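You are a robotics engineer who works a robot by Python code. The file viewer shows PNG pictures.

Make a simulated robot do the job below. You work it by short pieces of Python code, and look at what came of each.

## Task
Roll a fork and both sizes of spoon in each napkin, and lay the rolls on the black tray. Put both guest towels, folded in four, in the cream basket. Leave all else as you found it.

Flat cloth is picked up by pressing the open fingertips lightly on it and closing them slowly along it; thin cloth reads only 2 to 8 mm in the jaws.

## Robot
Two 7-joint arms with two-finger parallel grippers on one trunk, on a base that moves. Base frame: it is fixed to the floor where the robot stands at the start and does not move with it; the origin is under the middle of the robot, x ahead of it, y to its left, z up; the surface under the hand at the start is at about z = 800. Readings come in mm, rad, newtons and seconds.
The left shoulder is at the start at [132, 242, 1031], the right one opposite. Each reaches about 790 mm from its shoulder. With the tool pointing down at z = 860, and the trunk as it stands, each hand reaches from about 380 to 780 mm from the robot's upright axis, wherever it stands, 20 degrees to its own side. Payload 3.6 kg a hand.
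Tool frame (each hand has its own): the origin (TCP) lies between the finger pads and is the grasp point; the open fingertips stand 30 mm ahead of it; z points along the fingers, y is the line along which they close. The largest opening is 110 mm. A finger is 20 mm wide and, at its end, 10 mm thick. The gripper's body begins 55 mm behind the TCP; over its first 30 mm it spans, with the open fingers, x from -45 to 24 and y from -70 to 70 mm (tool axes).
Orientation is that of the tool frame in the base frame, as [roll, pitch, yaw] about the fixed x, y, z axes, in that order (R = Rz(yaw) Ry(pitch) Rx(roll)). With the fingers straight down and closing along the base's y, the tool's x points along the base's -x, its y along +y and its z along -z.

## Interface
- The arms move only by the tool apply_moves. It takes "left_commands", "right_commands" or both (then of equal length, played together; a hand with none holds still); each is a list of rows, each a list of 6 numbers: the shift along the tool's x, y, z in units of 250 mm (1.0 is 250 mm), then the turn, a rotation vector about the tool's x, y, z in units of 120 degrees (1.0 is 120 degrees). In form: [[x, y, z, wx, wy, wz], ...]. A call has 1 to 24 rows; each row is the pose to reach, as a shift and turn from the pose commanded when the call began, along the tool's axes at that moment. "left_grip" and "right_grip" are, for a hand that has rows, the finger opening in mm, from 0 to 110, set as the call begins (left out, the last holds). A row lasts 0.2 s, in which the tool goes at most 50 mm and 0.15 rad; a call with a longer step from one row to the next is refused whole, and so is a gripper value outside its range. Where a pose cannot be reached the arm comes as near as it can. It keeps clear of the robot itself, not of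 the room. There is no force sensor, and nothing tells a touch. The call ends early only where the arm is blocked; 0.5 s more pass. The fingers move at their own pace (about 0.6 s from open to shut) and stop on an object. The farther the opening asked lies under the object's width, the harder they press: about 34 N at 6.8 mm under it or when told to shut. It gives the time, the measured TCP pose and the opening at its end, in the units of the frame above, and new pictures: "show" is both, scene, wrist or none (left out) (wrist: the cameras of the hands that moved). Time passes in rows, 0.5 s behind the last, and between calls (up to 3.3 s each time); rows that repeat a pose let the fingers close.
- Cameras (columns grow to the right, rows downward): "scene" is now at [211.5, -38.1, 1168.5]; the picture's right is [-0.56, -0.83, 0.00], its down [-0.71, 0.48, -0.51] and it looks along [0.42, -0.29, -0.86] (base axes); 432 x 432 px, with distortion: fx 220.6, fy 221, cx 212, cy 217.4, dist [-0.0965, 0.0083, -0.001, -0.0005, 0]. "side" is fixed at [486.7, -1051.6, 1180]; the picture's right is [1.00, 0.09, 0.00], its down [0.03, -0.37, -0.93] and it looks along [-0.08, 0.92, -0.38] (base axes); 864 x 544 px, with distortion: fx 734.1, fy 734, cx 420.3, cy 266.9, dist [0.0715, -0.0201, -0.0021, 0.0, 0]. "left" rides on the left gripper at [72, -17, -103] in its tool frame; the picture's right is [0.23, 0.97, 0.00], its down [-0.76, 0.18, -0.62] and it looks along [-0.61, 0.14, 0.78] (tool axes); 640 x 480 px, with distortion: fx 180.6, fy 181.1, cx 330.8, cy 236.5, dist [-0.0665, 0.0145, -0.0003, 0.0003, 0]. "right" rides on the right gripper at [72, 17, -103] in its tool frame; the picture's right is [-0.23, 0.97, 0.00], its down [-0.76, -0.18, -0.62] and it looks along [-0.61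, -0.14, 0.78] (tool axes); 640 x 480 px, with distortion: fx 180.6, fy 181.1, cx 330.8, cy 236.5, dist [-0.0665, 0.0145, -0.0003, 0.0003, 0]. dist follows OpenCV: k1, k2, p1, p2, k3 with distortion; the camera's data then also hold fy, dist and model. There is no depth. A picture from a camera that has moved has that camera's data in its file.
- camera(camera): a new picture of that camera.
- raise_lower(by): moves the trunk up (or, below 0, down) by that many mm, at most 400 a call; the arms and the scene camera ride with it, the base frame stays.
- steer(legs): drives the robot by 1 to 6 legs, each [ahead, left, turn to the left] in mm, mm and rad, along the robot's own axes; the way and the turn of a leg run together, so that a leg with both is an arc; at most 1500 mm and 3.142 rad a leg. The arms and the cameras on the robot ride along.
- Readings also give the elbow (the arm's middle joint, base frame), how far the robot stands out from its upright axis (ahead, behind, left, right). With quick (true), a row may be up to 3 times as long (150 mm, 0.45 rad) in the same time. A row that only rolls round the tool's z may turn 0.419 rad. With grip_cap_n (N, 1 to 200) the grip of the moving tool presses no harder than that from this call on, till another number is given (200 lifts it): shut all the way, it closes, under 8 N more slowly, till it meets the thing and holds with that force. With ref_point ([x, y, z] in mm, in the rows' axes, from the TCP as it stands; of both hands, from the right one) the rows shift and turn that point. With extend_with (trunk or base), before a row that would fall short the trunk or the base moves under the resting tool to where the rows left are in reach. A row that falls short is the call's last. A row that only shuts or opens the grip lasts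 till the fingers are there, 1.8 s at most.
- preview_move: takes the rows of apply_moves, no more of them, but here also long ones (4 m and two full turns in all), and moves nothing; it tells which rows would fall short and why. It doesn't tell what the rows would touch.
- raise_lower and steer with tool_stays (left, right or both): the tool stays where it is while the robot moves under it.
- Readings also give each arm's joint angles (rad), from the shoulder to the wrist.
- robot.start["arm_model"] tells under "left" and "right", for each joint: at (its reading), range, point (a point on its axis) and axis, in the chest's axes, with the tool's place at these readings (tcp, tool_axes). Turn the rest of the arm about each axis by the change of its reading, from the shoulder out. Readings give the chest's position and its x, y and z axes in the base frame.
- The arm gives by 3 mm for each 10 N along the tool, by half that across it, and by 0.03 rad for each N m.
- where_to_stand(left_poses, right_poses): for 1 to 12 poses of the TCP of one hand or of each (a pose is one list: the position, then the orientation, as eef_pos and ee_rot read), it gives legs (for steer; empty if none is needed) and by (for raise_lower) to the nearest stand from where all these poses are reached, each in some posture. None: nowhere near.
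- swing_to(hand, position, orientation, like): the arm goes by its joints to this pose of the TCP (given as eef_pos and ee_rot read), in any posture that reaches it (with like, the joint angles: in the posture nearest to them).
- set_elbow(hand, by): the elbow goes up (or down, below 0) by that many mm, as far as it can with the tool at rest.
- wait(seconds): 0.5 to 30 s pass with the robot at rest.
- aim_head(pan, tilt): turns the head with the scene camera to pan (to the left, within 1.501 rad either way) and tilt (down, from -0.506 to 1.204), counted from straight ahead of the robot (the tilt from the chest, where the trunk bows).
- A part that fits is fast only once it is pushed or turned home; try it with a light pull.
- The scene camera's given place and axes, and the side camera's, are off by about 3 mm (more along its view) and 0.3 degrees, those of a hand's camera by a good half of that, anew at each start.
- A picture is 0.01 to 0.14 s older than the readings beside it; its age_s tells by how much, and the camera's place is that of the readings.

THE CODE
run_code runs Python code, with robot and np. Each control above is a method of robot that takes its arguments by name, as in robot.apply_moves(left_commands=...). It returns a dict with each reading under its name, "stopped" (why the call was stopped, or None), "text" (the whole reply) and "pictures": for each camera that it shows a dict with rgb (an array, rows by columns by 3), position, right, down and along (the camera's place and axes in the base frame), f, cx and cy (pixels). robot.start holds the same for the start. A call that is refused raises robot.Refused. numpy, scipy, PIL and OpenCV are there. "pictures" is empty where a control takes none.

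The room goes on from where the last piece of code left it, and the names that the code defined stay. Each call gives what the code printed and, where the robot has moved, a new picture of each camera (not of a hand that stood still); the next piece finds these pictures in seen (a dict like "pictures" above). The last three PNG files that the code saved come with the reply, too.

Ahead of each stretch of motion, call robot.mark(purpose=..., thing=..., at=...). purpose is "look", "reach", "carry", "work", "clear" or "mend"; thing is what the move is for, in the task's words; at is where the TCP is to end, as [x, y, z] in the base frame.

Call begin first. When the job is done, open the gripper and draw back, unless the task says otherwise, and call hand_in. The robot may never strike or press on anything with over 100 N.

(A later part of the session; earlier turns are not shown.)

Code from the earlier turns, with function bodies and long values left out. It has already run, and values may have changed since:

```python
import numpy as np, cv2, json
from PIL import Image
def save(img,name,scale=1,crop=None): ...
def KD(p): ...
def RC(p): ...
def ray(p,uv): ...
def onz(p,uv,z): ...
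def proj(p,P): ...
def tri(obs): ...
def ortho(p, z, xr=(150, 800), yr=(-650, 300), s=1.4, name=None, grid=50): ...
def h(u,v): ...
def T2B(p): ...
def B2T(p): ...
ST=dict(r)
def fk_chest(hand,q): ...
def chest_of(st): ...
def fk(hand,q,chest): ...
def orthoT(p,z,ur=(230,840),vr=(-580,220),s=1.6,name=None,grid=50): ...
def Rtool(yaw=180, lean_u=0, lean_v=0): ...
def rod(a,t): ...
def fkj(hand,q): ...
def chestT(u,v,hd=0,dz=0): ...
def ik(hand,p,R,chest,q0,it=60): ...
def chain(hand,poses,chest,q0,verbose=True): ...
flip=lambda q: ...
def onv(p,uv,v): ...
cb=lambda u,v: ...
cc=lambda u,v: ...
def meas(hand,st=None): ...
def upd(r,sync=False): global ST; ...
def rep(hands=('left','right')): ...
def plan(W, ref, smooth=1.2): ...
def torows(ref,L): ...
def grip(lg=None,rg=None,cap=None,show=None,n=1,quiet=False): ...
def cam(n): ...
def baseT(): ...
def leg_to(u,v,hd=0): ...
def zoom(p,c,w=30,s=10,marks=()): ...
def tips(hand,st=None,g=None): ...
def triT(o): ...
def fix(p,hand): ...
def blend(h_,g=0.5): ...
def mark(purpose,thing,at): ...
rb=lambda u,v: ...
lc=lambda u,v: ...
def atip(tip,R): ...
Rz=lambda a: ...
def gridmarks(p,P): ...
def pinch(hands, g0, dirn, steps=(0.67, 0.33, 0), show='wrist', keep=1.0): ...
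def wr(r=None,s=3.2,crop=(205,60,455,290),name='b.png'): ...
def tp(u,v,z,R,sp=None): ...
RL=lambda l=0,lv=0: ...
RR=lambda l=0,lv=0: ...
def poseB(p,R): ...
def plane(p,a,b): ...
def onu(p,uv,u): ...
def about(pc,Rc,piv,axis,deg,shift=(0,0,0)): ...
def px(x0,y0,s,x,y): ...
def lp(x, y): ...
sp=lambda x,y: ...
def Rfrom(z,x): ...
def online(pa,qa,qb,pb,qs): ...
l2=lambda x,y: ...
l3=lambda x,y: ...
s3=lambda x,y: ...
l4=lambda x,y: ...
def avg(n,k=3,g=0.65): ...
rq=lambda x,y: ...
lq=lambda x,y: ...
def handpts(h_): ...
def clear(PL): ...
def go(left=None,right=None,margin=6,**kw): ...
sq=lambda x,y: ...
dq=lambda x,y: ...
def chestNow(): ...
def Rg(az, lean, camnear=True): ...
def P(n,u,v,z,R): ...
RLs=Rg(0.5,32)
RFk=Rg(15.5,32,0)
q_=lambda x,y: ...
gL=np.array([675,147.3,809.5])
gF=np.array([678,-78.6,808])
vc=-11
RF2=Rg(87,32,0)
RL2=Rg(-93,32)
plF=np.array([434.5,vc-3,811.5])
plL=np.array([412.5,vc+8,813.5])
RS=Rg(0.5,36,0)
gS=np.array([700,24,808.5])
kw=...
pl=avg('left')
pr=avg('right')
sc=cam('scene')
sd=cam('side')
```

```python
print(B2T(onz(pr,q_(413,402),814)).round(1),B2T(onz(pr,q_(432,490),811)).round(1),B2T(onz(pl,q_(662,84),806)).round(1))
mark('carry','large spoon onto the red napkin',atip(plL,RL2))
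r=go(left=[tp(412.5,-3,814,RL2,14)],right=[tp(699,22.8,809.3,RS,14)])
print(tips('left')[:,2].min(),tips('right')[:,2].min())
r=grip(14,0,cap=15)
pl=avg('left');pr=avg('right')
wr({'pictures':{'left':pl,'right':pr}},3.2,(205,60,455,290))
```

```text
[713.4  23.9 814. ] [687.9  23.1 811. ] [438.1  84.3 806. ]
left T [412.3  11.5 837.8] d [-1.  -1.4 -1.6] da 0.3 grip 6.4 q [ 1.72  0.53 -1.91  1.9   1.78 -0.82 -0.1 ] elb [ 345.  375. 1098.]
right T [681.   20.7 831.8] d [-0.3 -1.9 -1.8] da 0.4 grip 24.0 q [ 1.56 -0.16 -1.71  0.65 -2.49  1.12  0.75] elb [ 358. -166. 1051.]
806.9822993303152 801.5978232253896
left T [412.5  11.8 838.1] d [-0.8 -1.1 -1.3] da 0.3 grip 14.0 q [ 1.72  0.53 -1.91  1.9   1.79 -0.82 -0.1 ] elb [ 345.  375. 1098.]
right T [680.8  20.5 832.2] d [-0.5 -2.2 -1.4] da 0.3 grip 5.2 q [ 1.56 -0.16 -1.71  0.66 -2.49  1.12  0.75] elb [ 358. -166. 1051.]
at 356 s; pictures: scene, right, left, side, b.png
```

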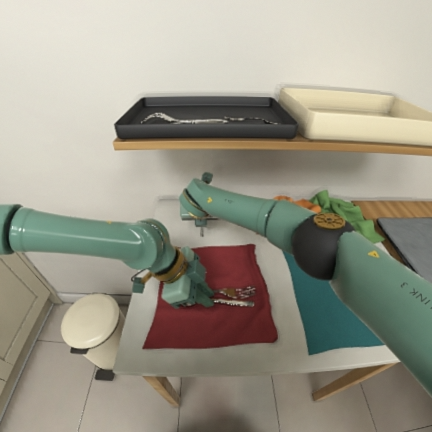

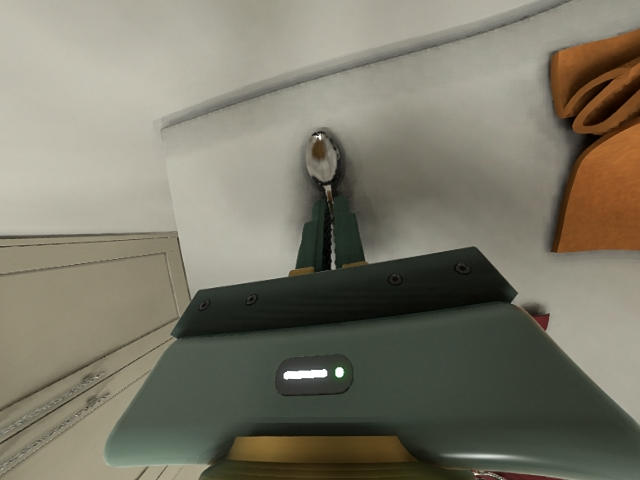

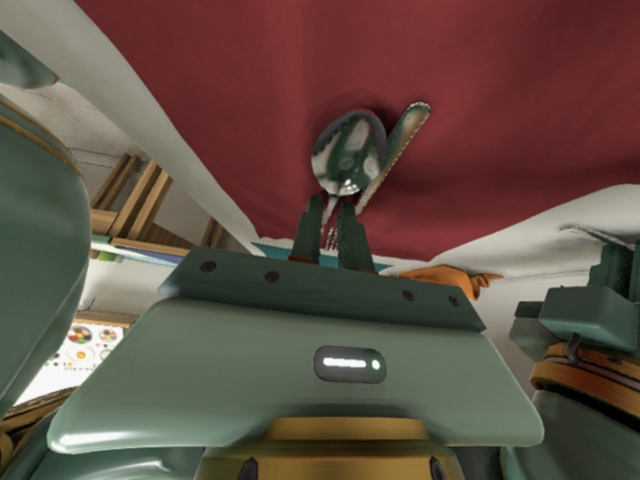

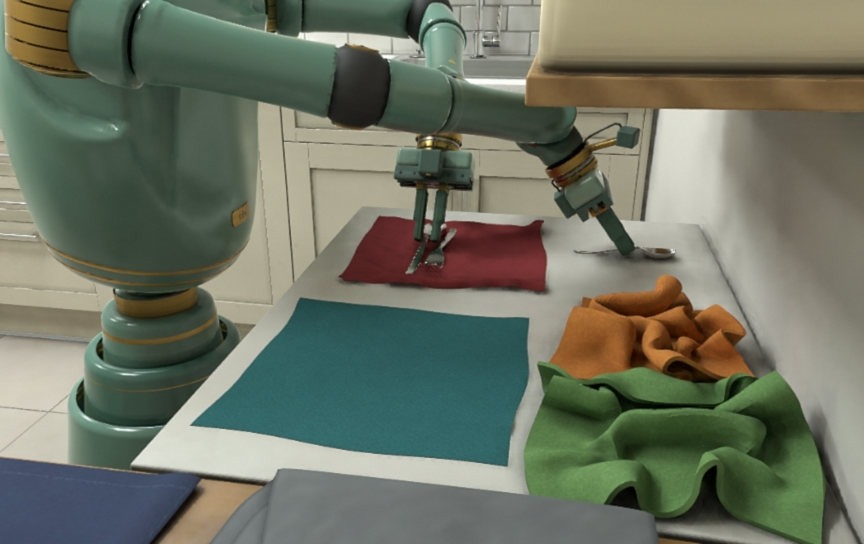

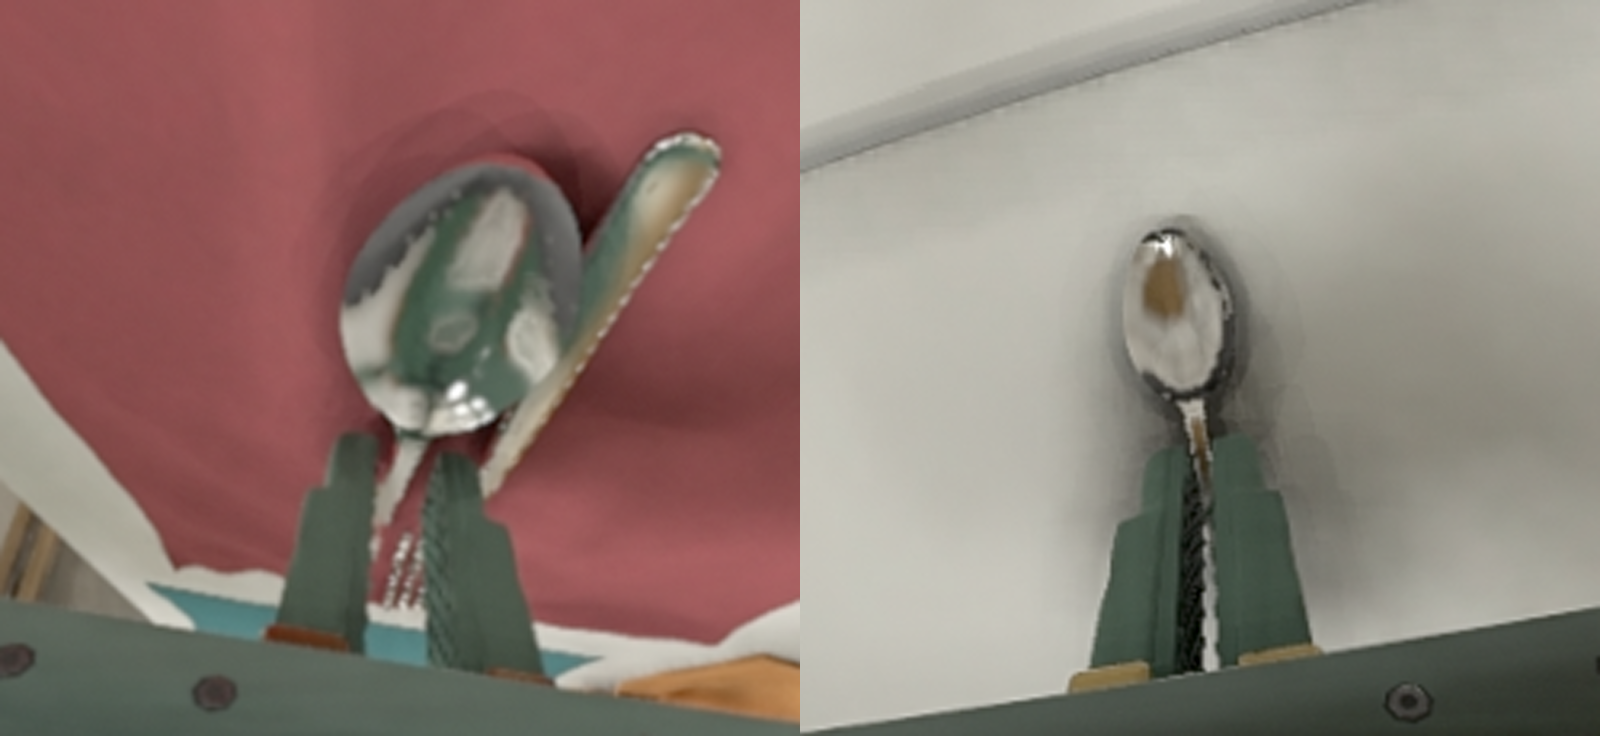

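```python
RS2=Rg(87,36,0);plS=np.array([413.5,10,829])
mark('carry','small spoon onto the red napkin',atip(plS,RS2))
kw=dict(right=[tp(692,22,832,RS,24),tp(615,15,862,Rg(18,36,0)),tp(490,5,868,Rg(64,36,0)),tp(*(plS+[0,0,12]),RS2,30)],
        left=[tp(412.5,5,838,RL2,24),tp(395,60,862,Rg(-91,24)),tp(355,112,858,Rg(-90,8)),tp(342,112,846,RL(0))])
go(**kw,dry=True)
r=go(**kw)
pl=avg('left');pr=avg('right');sc=cam('scene');sd=cam('side')
wr({'pictures':{'left':pl,'right':pr}},3.2,(205,60,455,290))
orthoT(pr,815,(340,500),(-60,130),4,'o1.png',10)
save(sd,'a.png',3,(330,170,700,320))
```

```text
clearance {'left': (79.1, 'camera', 'table', 0), 'right': (35.7, 'wrist', 'shelf', 2)}
14 rows; every row is in reach
left T [342.7 113.  877.2] d [0.7 1.  1.2] da 0.2 grip 14.0 q [ 2.12  0.5  -2.14  2.25  1.91 -1.26  0.45] elb [ 338.  366. 1204.]
right T [412.3  -7.2 864.2] d [-0.3  0.4 -1.1] da 0.3 grip 5.3 q [ 1.72  0.57 -1.85  1.98 -1.88  0.8  -0.33] elb [ 339. -388. 1097.]
at 359 s; pictures: scene, right, left, side, b.png, o1.png, a.png
```

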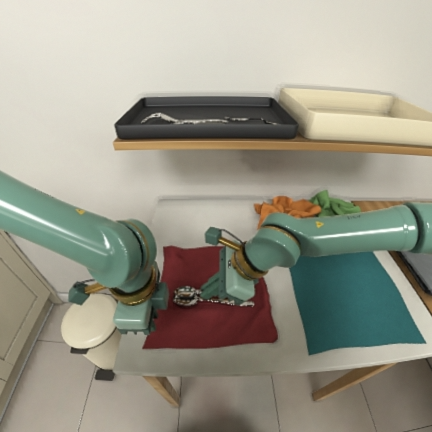

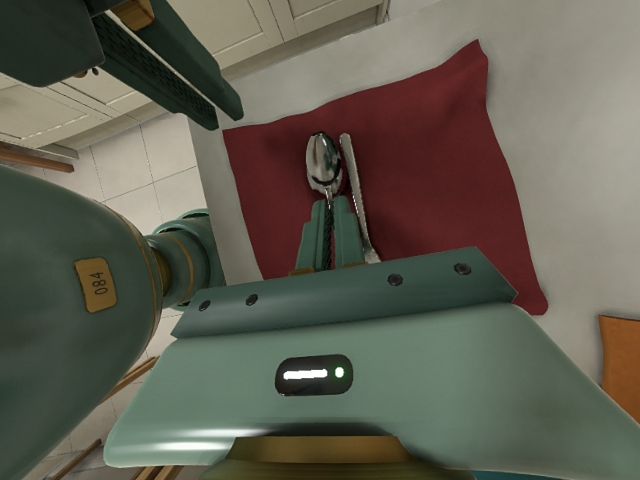

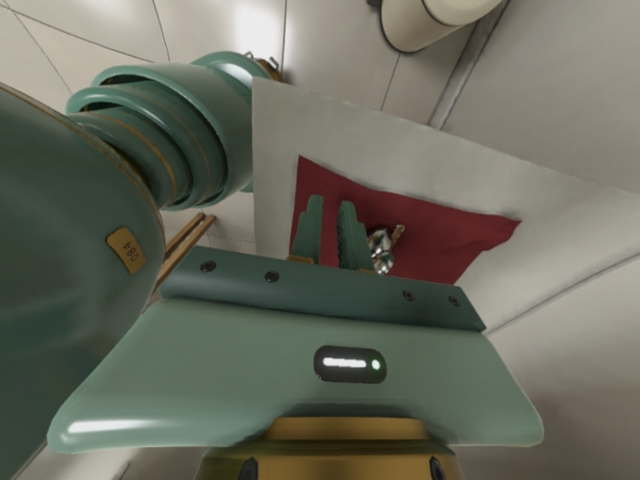

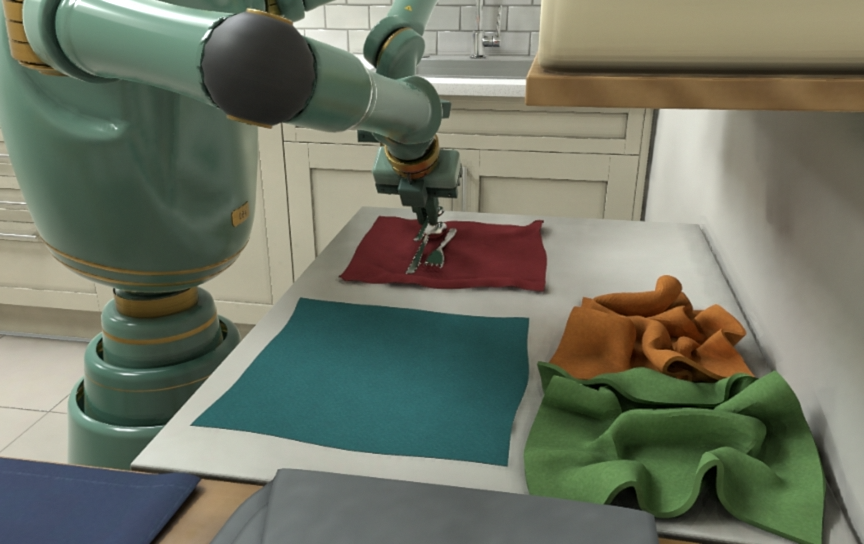

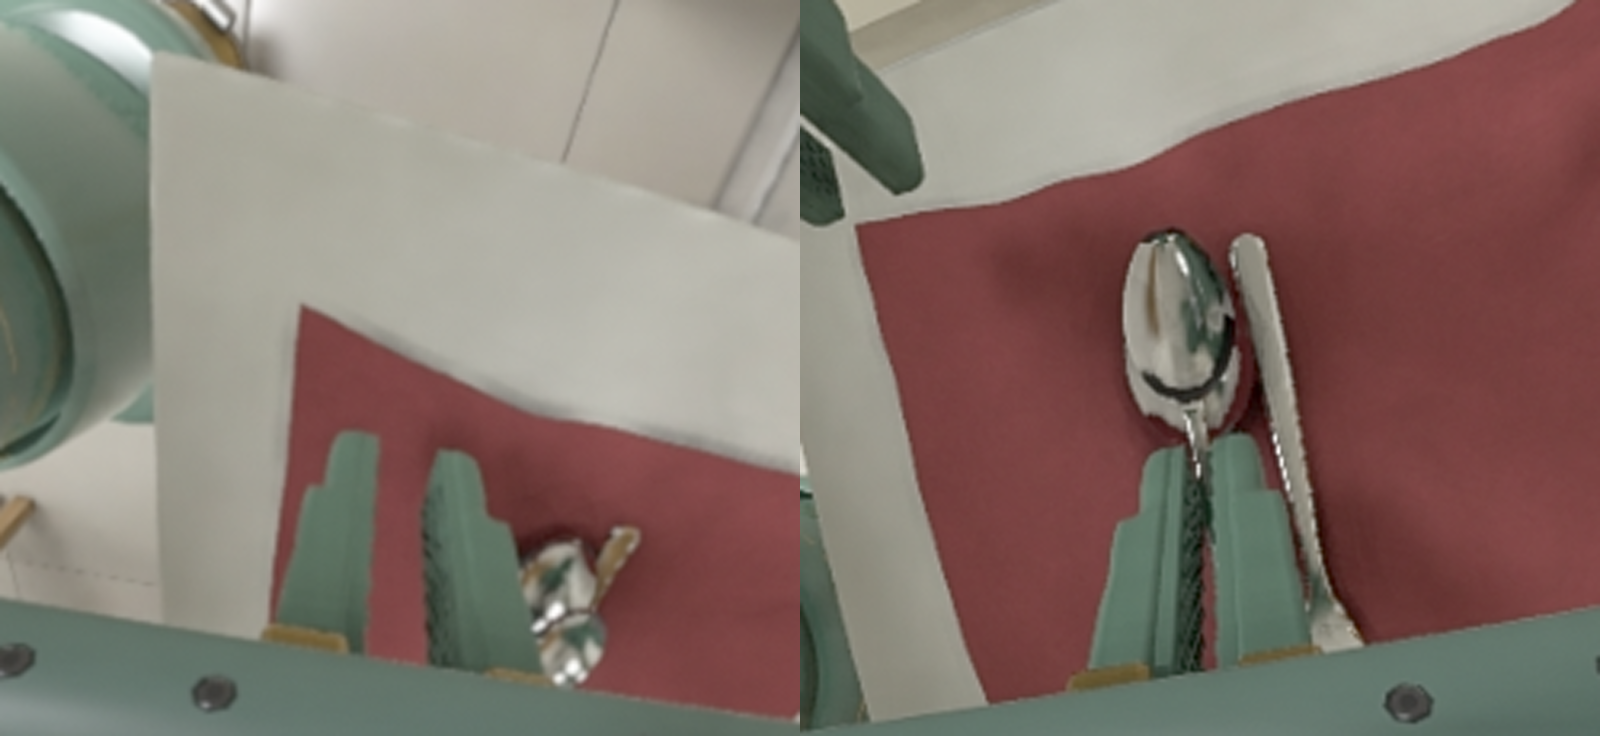

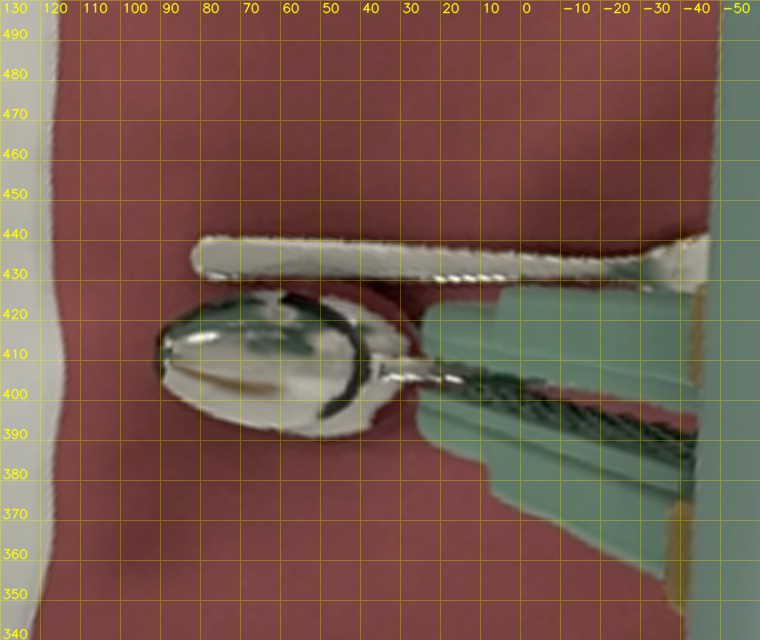

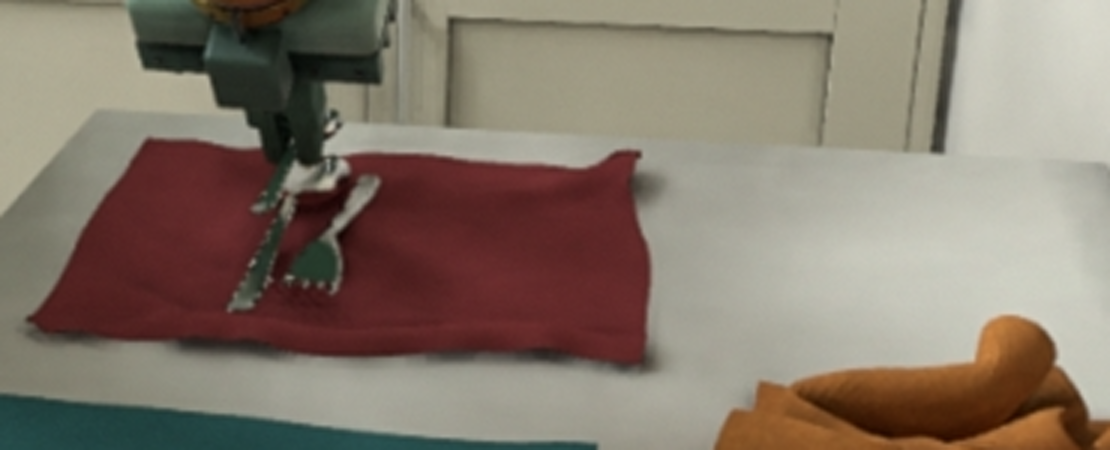

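```python
RS2=Rg(89,36,0)
r=go(right=[tp(412,10,828.5,RS2,12)])
r=grip(rg=16)
pr=avg('right');sd=cam('side')
orthoT(pr,815,(340,500),(-60,130),4,'o1.png',10)
save(sd,'a.png',4,(370,180,520,300))
ch=chestNow();qr=np.array(ST['right_joint angles']);ql=np.array(ST['left_joint angles'])
for yw in (90,):
    Rr_=lambda l=0,lv=0:Rtool(yw,l,lv)
    L=[P('A',338,-92,800,Rr_(0)),P('A2',448,-92,828,Rr_(-26)),P('B',555,-92,800,Rr_(0)),P('Bm',457,-92,896,Rr_(16)),P('B2',374,-92,811,Rr_(28)),P('ends',420,-132,801,Rr_(0)),P('up',400,-132,1000,Rr_(10))]
    q=chain('right',L,ch,qr)
    cht=(np.array([63+10,0,1386.]),np.eye(3))
    chain('right',[P('hi',500,-132,1260,Rr_(10)),P('t1',780,-122,1192,Rr_(20)),P('t2',735,-122,1144,Rr_(33))],cht,q)
```

```text
right T [410.9  -7.9 853.5] d [-0.8 -0.3  0.7] da 0.3 grip 5.3 q [ 1.7   0.57 -1.86  1.96 -1.85  0.78 -0.4 ] elb [ 338. -388. 1095.]
right T [411.1  -8.1 853.4] d [-0.6 -0.5  0.6] da 0.1 grip 16.2 q [ 1.7   0.57 -1.86  1.95 -1.84  0.78 -0.42] elb [ 338. -388. 1095.]
r A              err    0   0 q [ 2.   0.4 -2.1  2.2 -2.1  1.3 -0.2] elb [ 354. -345. 1160.] wr [ 338.  -92. 1020.]
r A2             err    0   0 q [ 1.9  0.2 -2.2  1.3 -1.4  1.7 -1.2] elb [ 370. -286. 1151.] wr [ 544.  -92. 1026.]
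r B              err    0   0 q [ 1.9  0.2 -2.2  1.2 -1.6  1.3 -1. ] elb [ 372. -278. 1145.] wr [ 555.  -92. 1020.]
r Bm             err    0   0 q [ 2.3  0.4 -2.2  2.  -1.9  1.1 -0.3] elb [ 329. -329. 1259.] wr [ 396.  -92. 1107.]
r B2             err    0   0 q [ 2.1  0.2 -2.4  2.4 -2.7  1.3  0.5] elb [ 360. -273. 1213.] wr [ 271.  -92. 1005.]
r ends           err    0   0 q [ 2.1  0.4 -2.3  1.9 -1.7  1.  -0.5] elb [ 346. -345. 1203.] wr [ 420. -132. 1021.]
r up             err    0   0 q [ 2.6  0.6 -2.2  2.2 -1.6  1.3 -0.6] elb [ 262. -385. 1315.] wr [ 362. -132. 1217.]
r hi             err    0   0 q [ 2.3  0.5 -2.2  1.9 -1.5  1.3 -0.8] elb [ 314. -362. 1572.] wr [ 462. -132. 1477.]
r t1             err   17   2 q [ 1.7 -0.1 -2.2  0.4 -1.4  1.3 -1.6] elb [ 402. -202. 1406.] wr [ 682. -127. 1396.]
r t2             err    0   0 q [ 1.8  0.2 -2.3  1.1 -1.8  0.8 -0.7] elb [ 398. -274. 1445.] wr [ 615. -122. 1328.]
at 361 s; pictures: scene, right, side, o1.png, a.png
```

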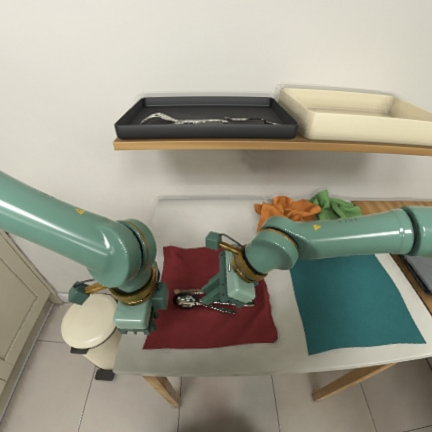

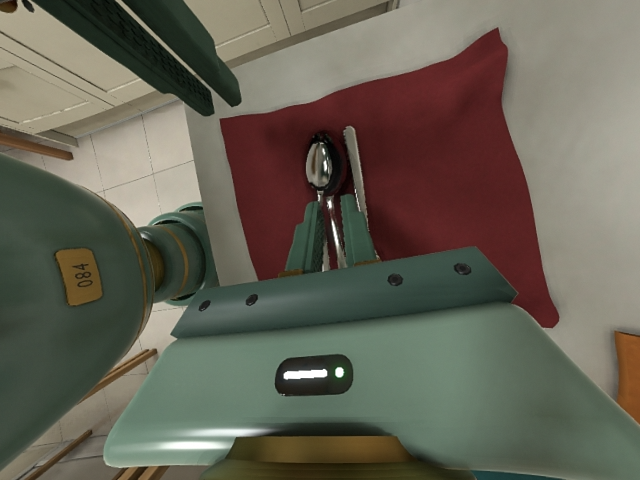

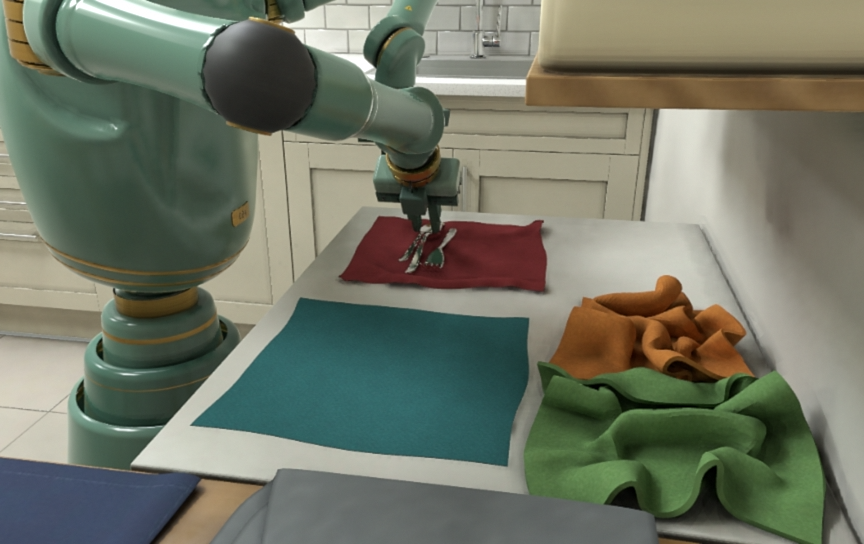

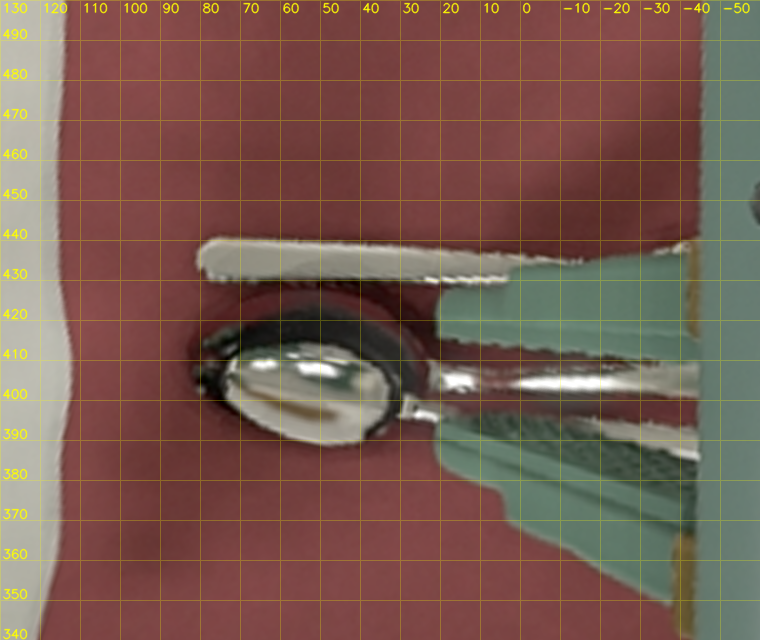

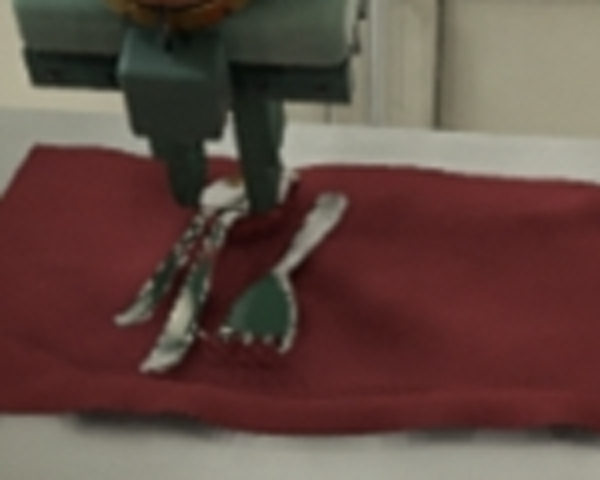

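```python
RI=lambda l=0,lv=0:Rtool(90,l,lv)   # right hand, camera on its inner side
vL,vR=72,-92
mark('reach','near edge of the red napkin',(343,vR,830))
kw=dict(right=[tp(410,0,846,Rg(89,34,0),26),tp(365,-70,850,RI(0,12)),tp(343,vR,826,RI(0)),tp(343,vR,811,RI(0),16)],
        left=[tp(341,110,846,RL(0)),tp(337,90,840,RL(0)),tp(335,vL,824,RL(0)),tp(335,vL,811,RL(0),16)],lg=41,rg=41,cap=25)
go(**kw,dry=True)
r=go(**kw)
pl=avg('left');pr=avg('right');sc=cam('scene');sd=cam('side')
wr({'pictures':{'left':pl,'right':pr}},3.2,(205,60,455,290))
Image.fromarray(np.hstack([np.array(Image.open(orthoT(p,802,(280,480),(v0-90,v0+90),4,'t.png',10) and 't.png' or 't.png')) if False else np.zeros((1,1,3),np.uint8) for p,v0 in()]or[np.zeros((1,1,3),np.uint8)]))
orthoT(pl,802,(280,470),(0,170),4,'o1.png',10);orthoT(pr,802,(280,470),(-170,20),4,'o2.png',10);
```

```text
clearance {'left': (95.0, 'body', 'table', 7), 'right': (80.8, 'box', 'table', 0)}
8 rows; every row is in reach
left T [335.5  73.2 841.9] d [0.5 1.2 0.9] da 0.1 grip 41.3 q [ 2.02  0.33 -2.14  2.17  1.82 -1.22  0.56] elb [ 360.  321. 1181.]
right T [343.7 -92.5 840.9] d [ 0.7 -0.5 -0.1] da 0.2 grip 41.4 q [ 1.99  0.42 -2.12  2.18 -2.03  1.27 -0.2 ] elb [ 354. -344. 1166.]
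at 363 s; pictures: scene, right, left, side, b.png, o1.png, o2.png
```

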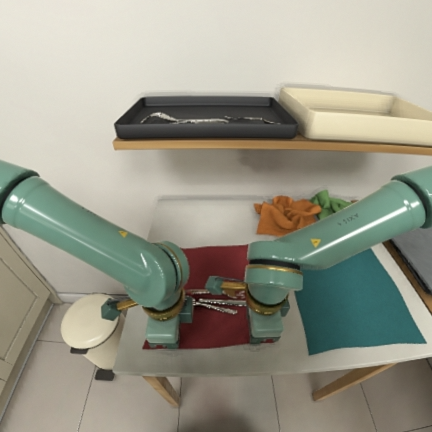

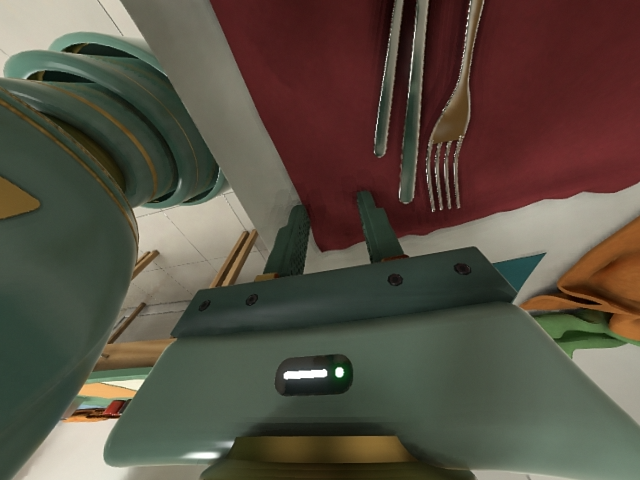

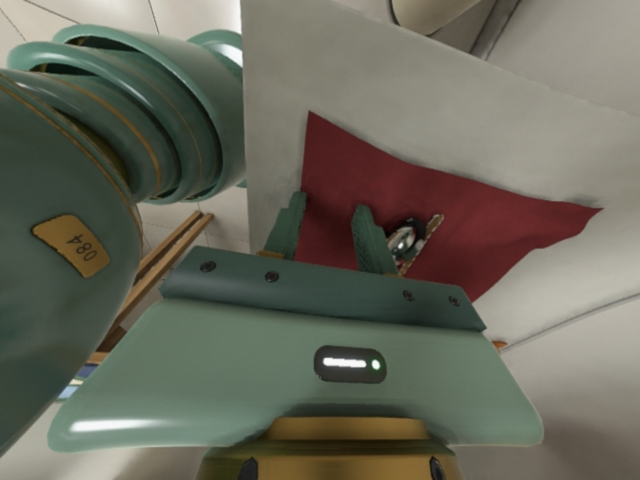

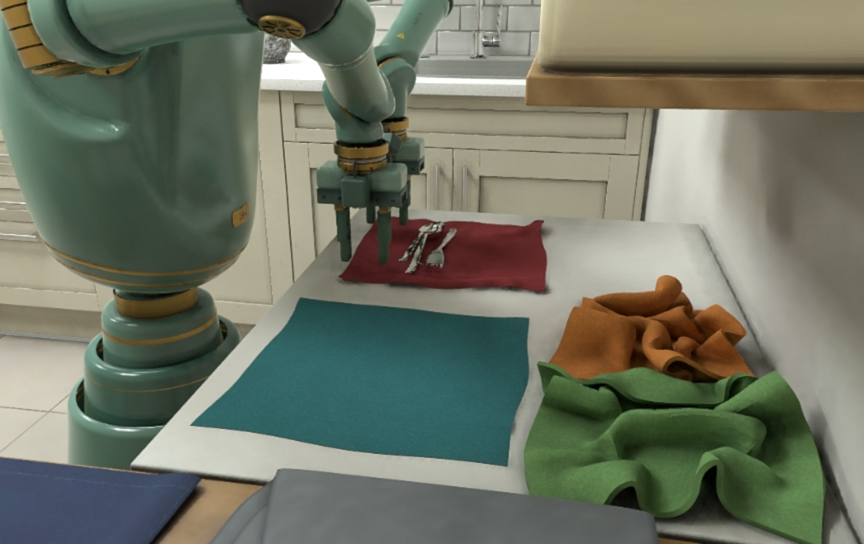

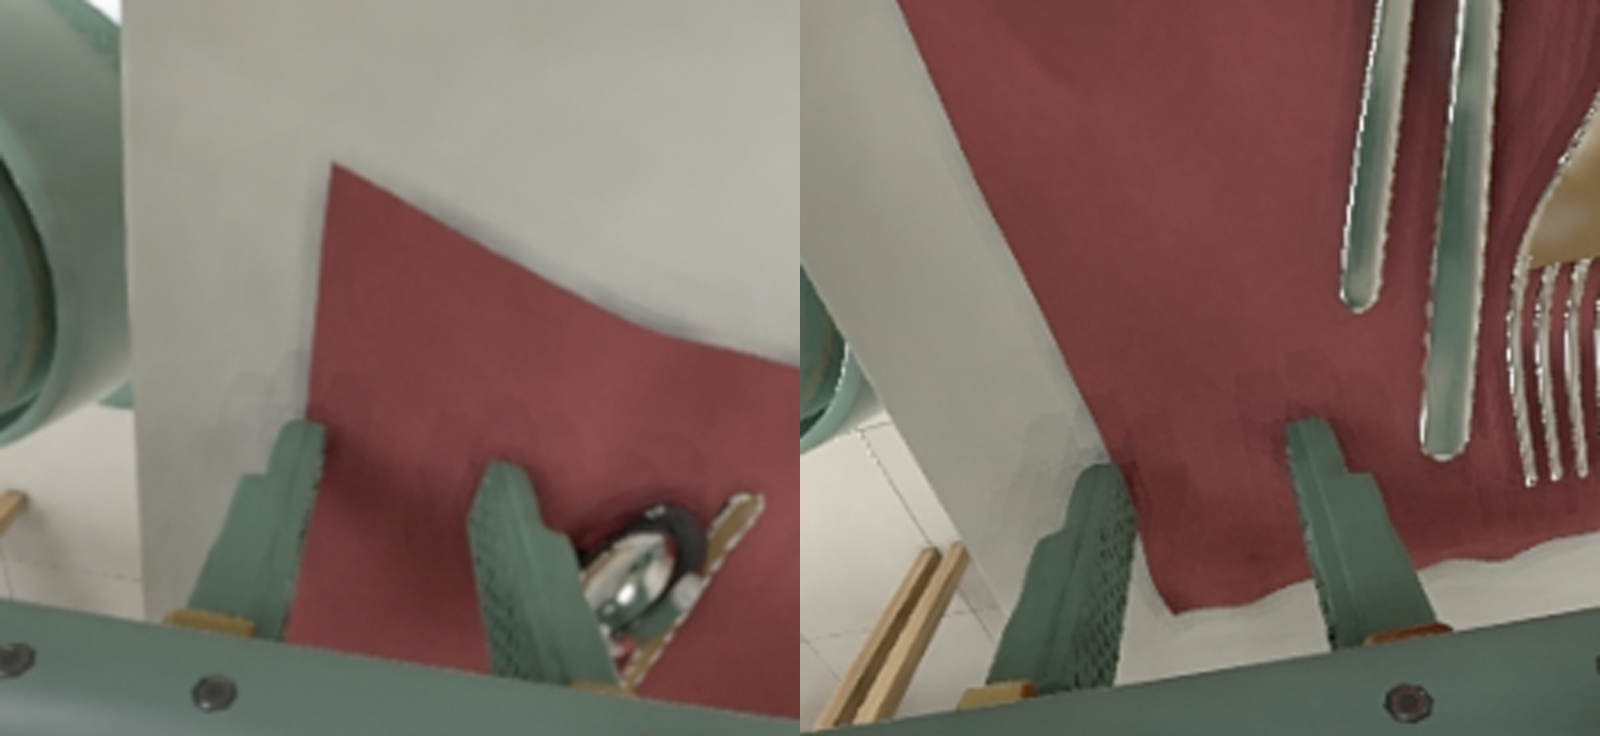

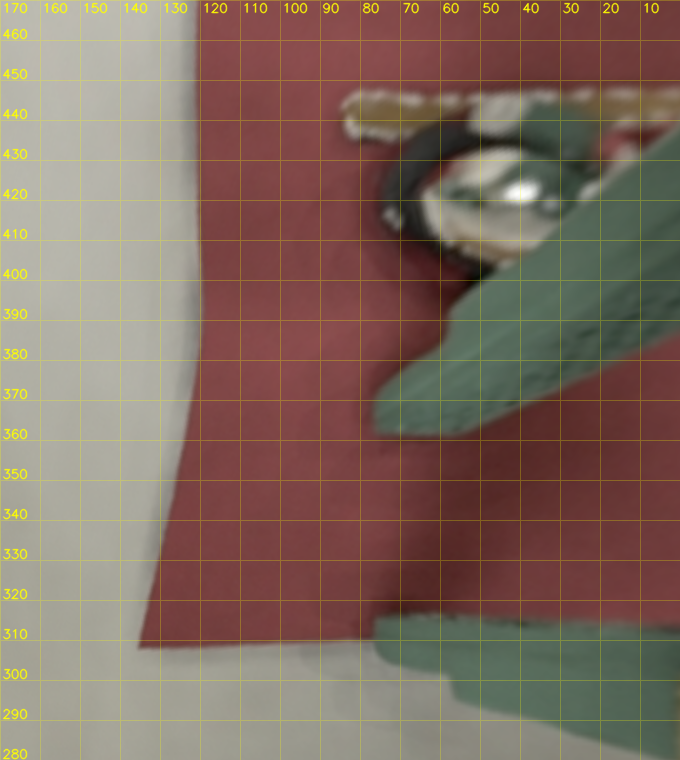

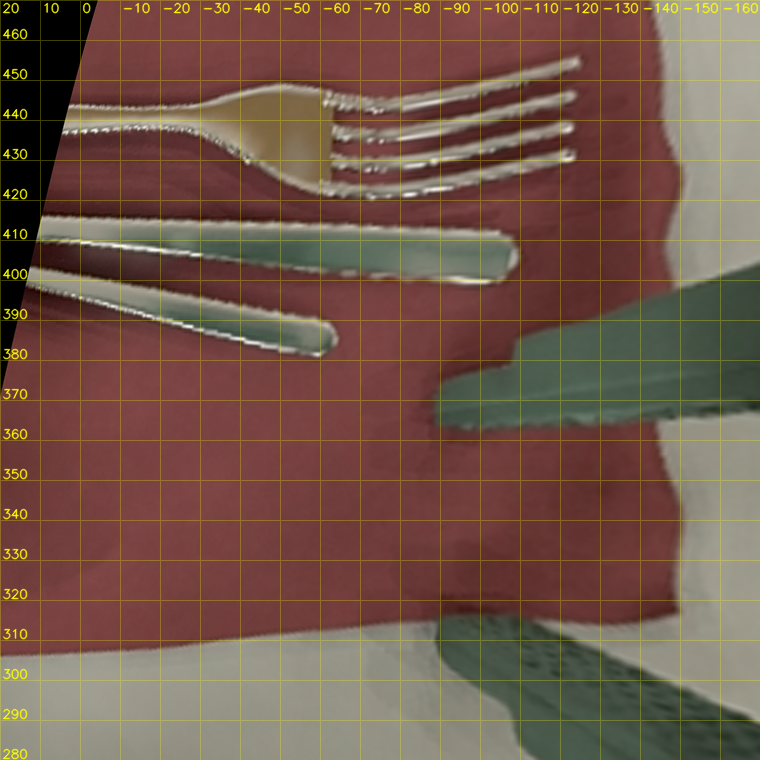

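```python
r=go(left=[tp(337,vL,799.3,RL(0),10)],right=[tp(342.5,vR,799.3,RI(0),10)])
r=pinch(('left','right'),41,(1,0,0),show=None)
pl=avg('left');pr=avg('right')
wr({'pictures':{'left':pl,'right':pr}},3.2,(205,60,455,290))
```

```text
left T [336.3  71.9 831.1] d [-0.7 -0.1  1.8] da 0.1 grip 41.3 q [ 1.99  0.32 -2.15  2.15  1.8  -1.21  0.56] elb [ 364.  316. 1172.]
right T [343.4 -91.1 830.2] d [0.9 0.9 0.9] da 0.2 grip 41.3 q [ 1.96  0.41 -2.13  2.17 -2.06  1.26 -0.18] elb [ 358. -347. 1164.]
left T [354.6  70.3 831. ] d [-0.9 -1.7  1.7] da 0.2 grip 1.8 q [ 1.99  0.33 -2.14  2.09  1.82 -1.22  0.49] elb [ 363.  322. 1170.]
right T [359.4 -90.5 830.2] d [-1.6  1.5  0.9] da 0.4 grip 1.7 q [ 1.96  0.41 -2.13  2.1  -2.02  1.26 -0.25] elb [ 354. -345. 1163.]
at 366 s; pictures: scene, right, left, side, b.png
```

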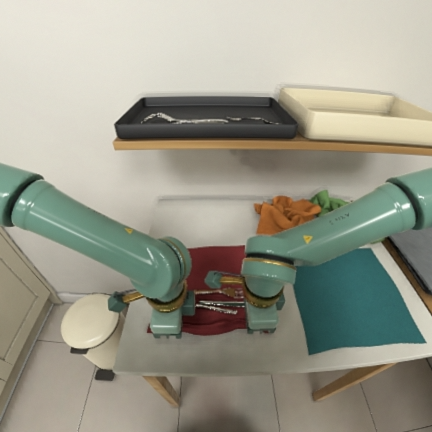

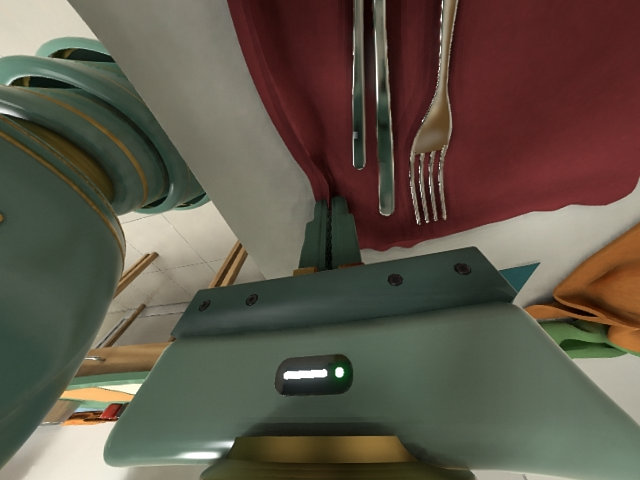

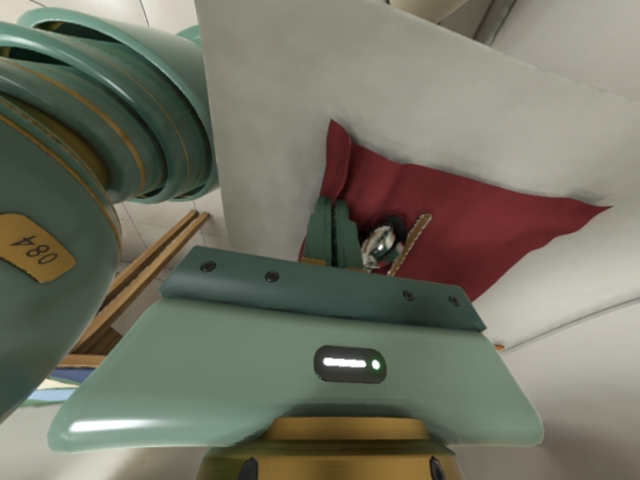

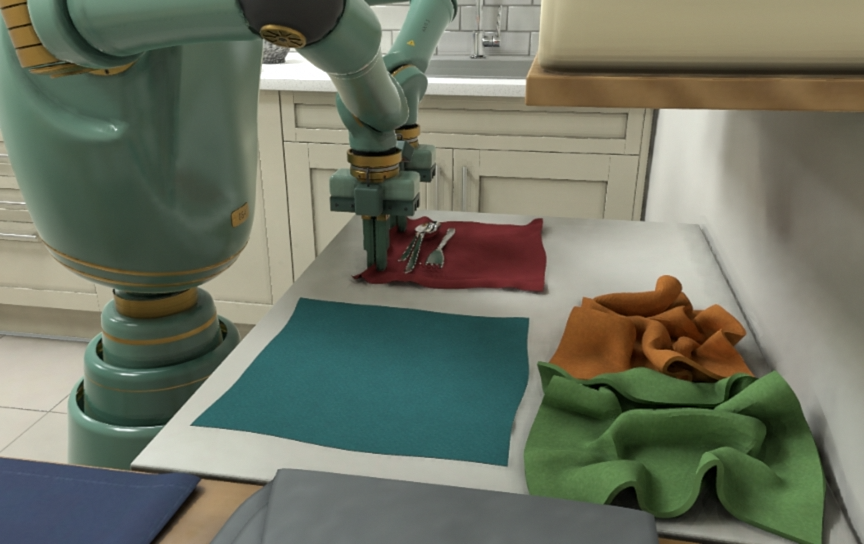

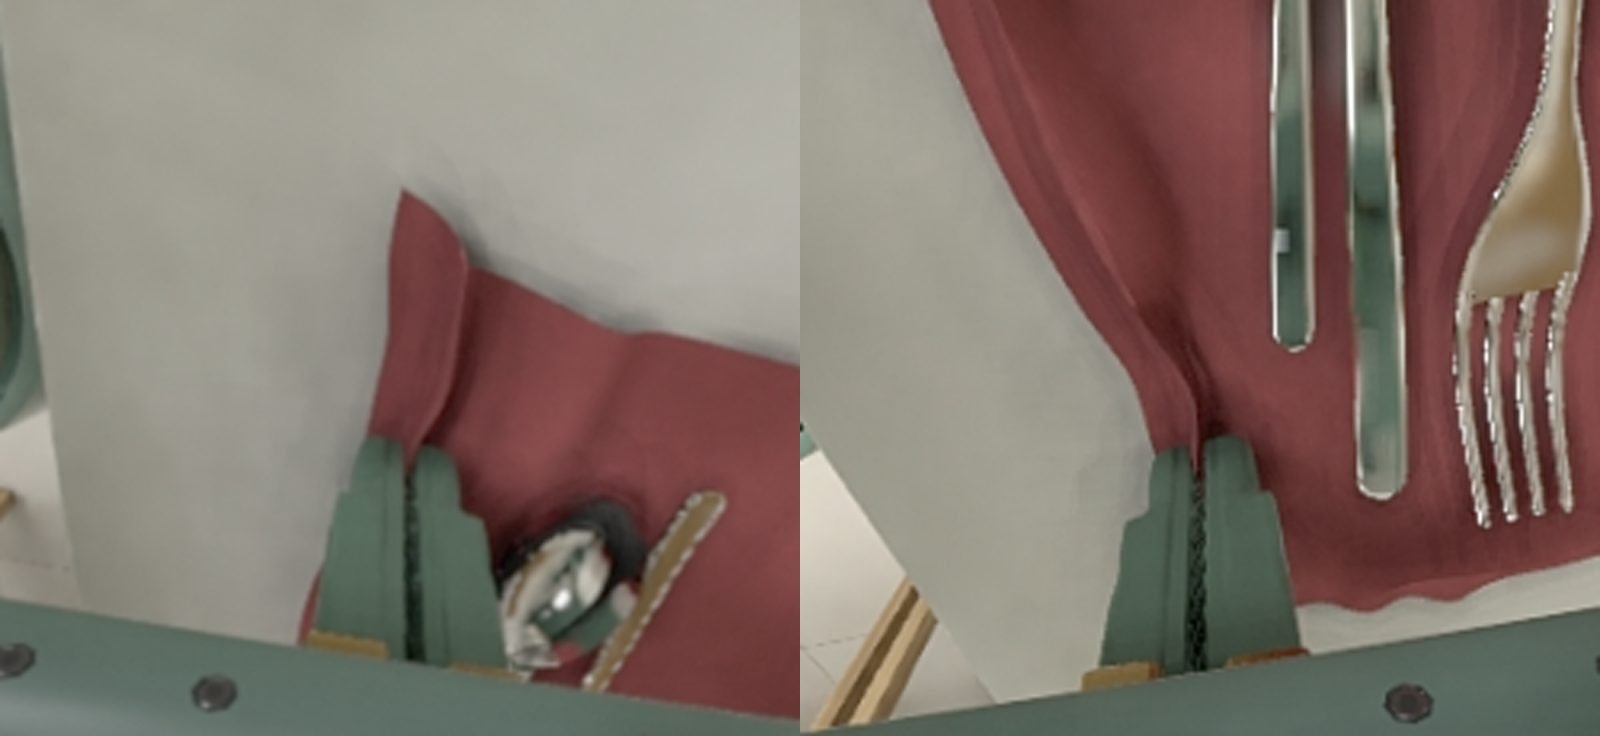

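```python
mark('work','roll the red napkin',(442,vR,868))
A=[(360,826,0,22),(377,846,-8,24),(403,852,-17,24),(428,843,-25,22)]
kw=dict(left=[tp(u-2,vL,z,RL(l),s) for u,z,l,s in A],right=[tp(u+2,vR,z,RI(l),s) for u,z,l,s in A])
go(**kw,dry=True)
r=go(**kw,contact=True)
pl=avg('left');pr=avg('right');sd=cam('side')
wr({'pictures':{'left':pl,'right':pr}},2.6,(175,40,485,290))
save(sd,'a.png',4,(340,180,570,310))
```

```text
clearance {'left': (25.3, 'wrist', 'shelf', 6), 'right': (22.7, 'wrist', 'shelf', 6)}
7 rows; every row is in reach
left T [440.2  73.4 871.3] d [1.5 1.4 1.1] da 0.4 grip 1.9 q [ 1.91  0.26 -2.03  1.42  2.67 -1.68 -0.09] elb [ 373.  297. 1150.]
right T [441.  -90.8 867.6] d [-1.7  1.2 -2.6] da 0.2 grip 1.8 q [ 1.93  0.3  -2.07  1.44 -1.47  1.66 -1.12] elb [ 365. -307. 1155.]
at 369 s; pictures: scene, right, left, side, b.png, a.png
```

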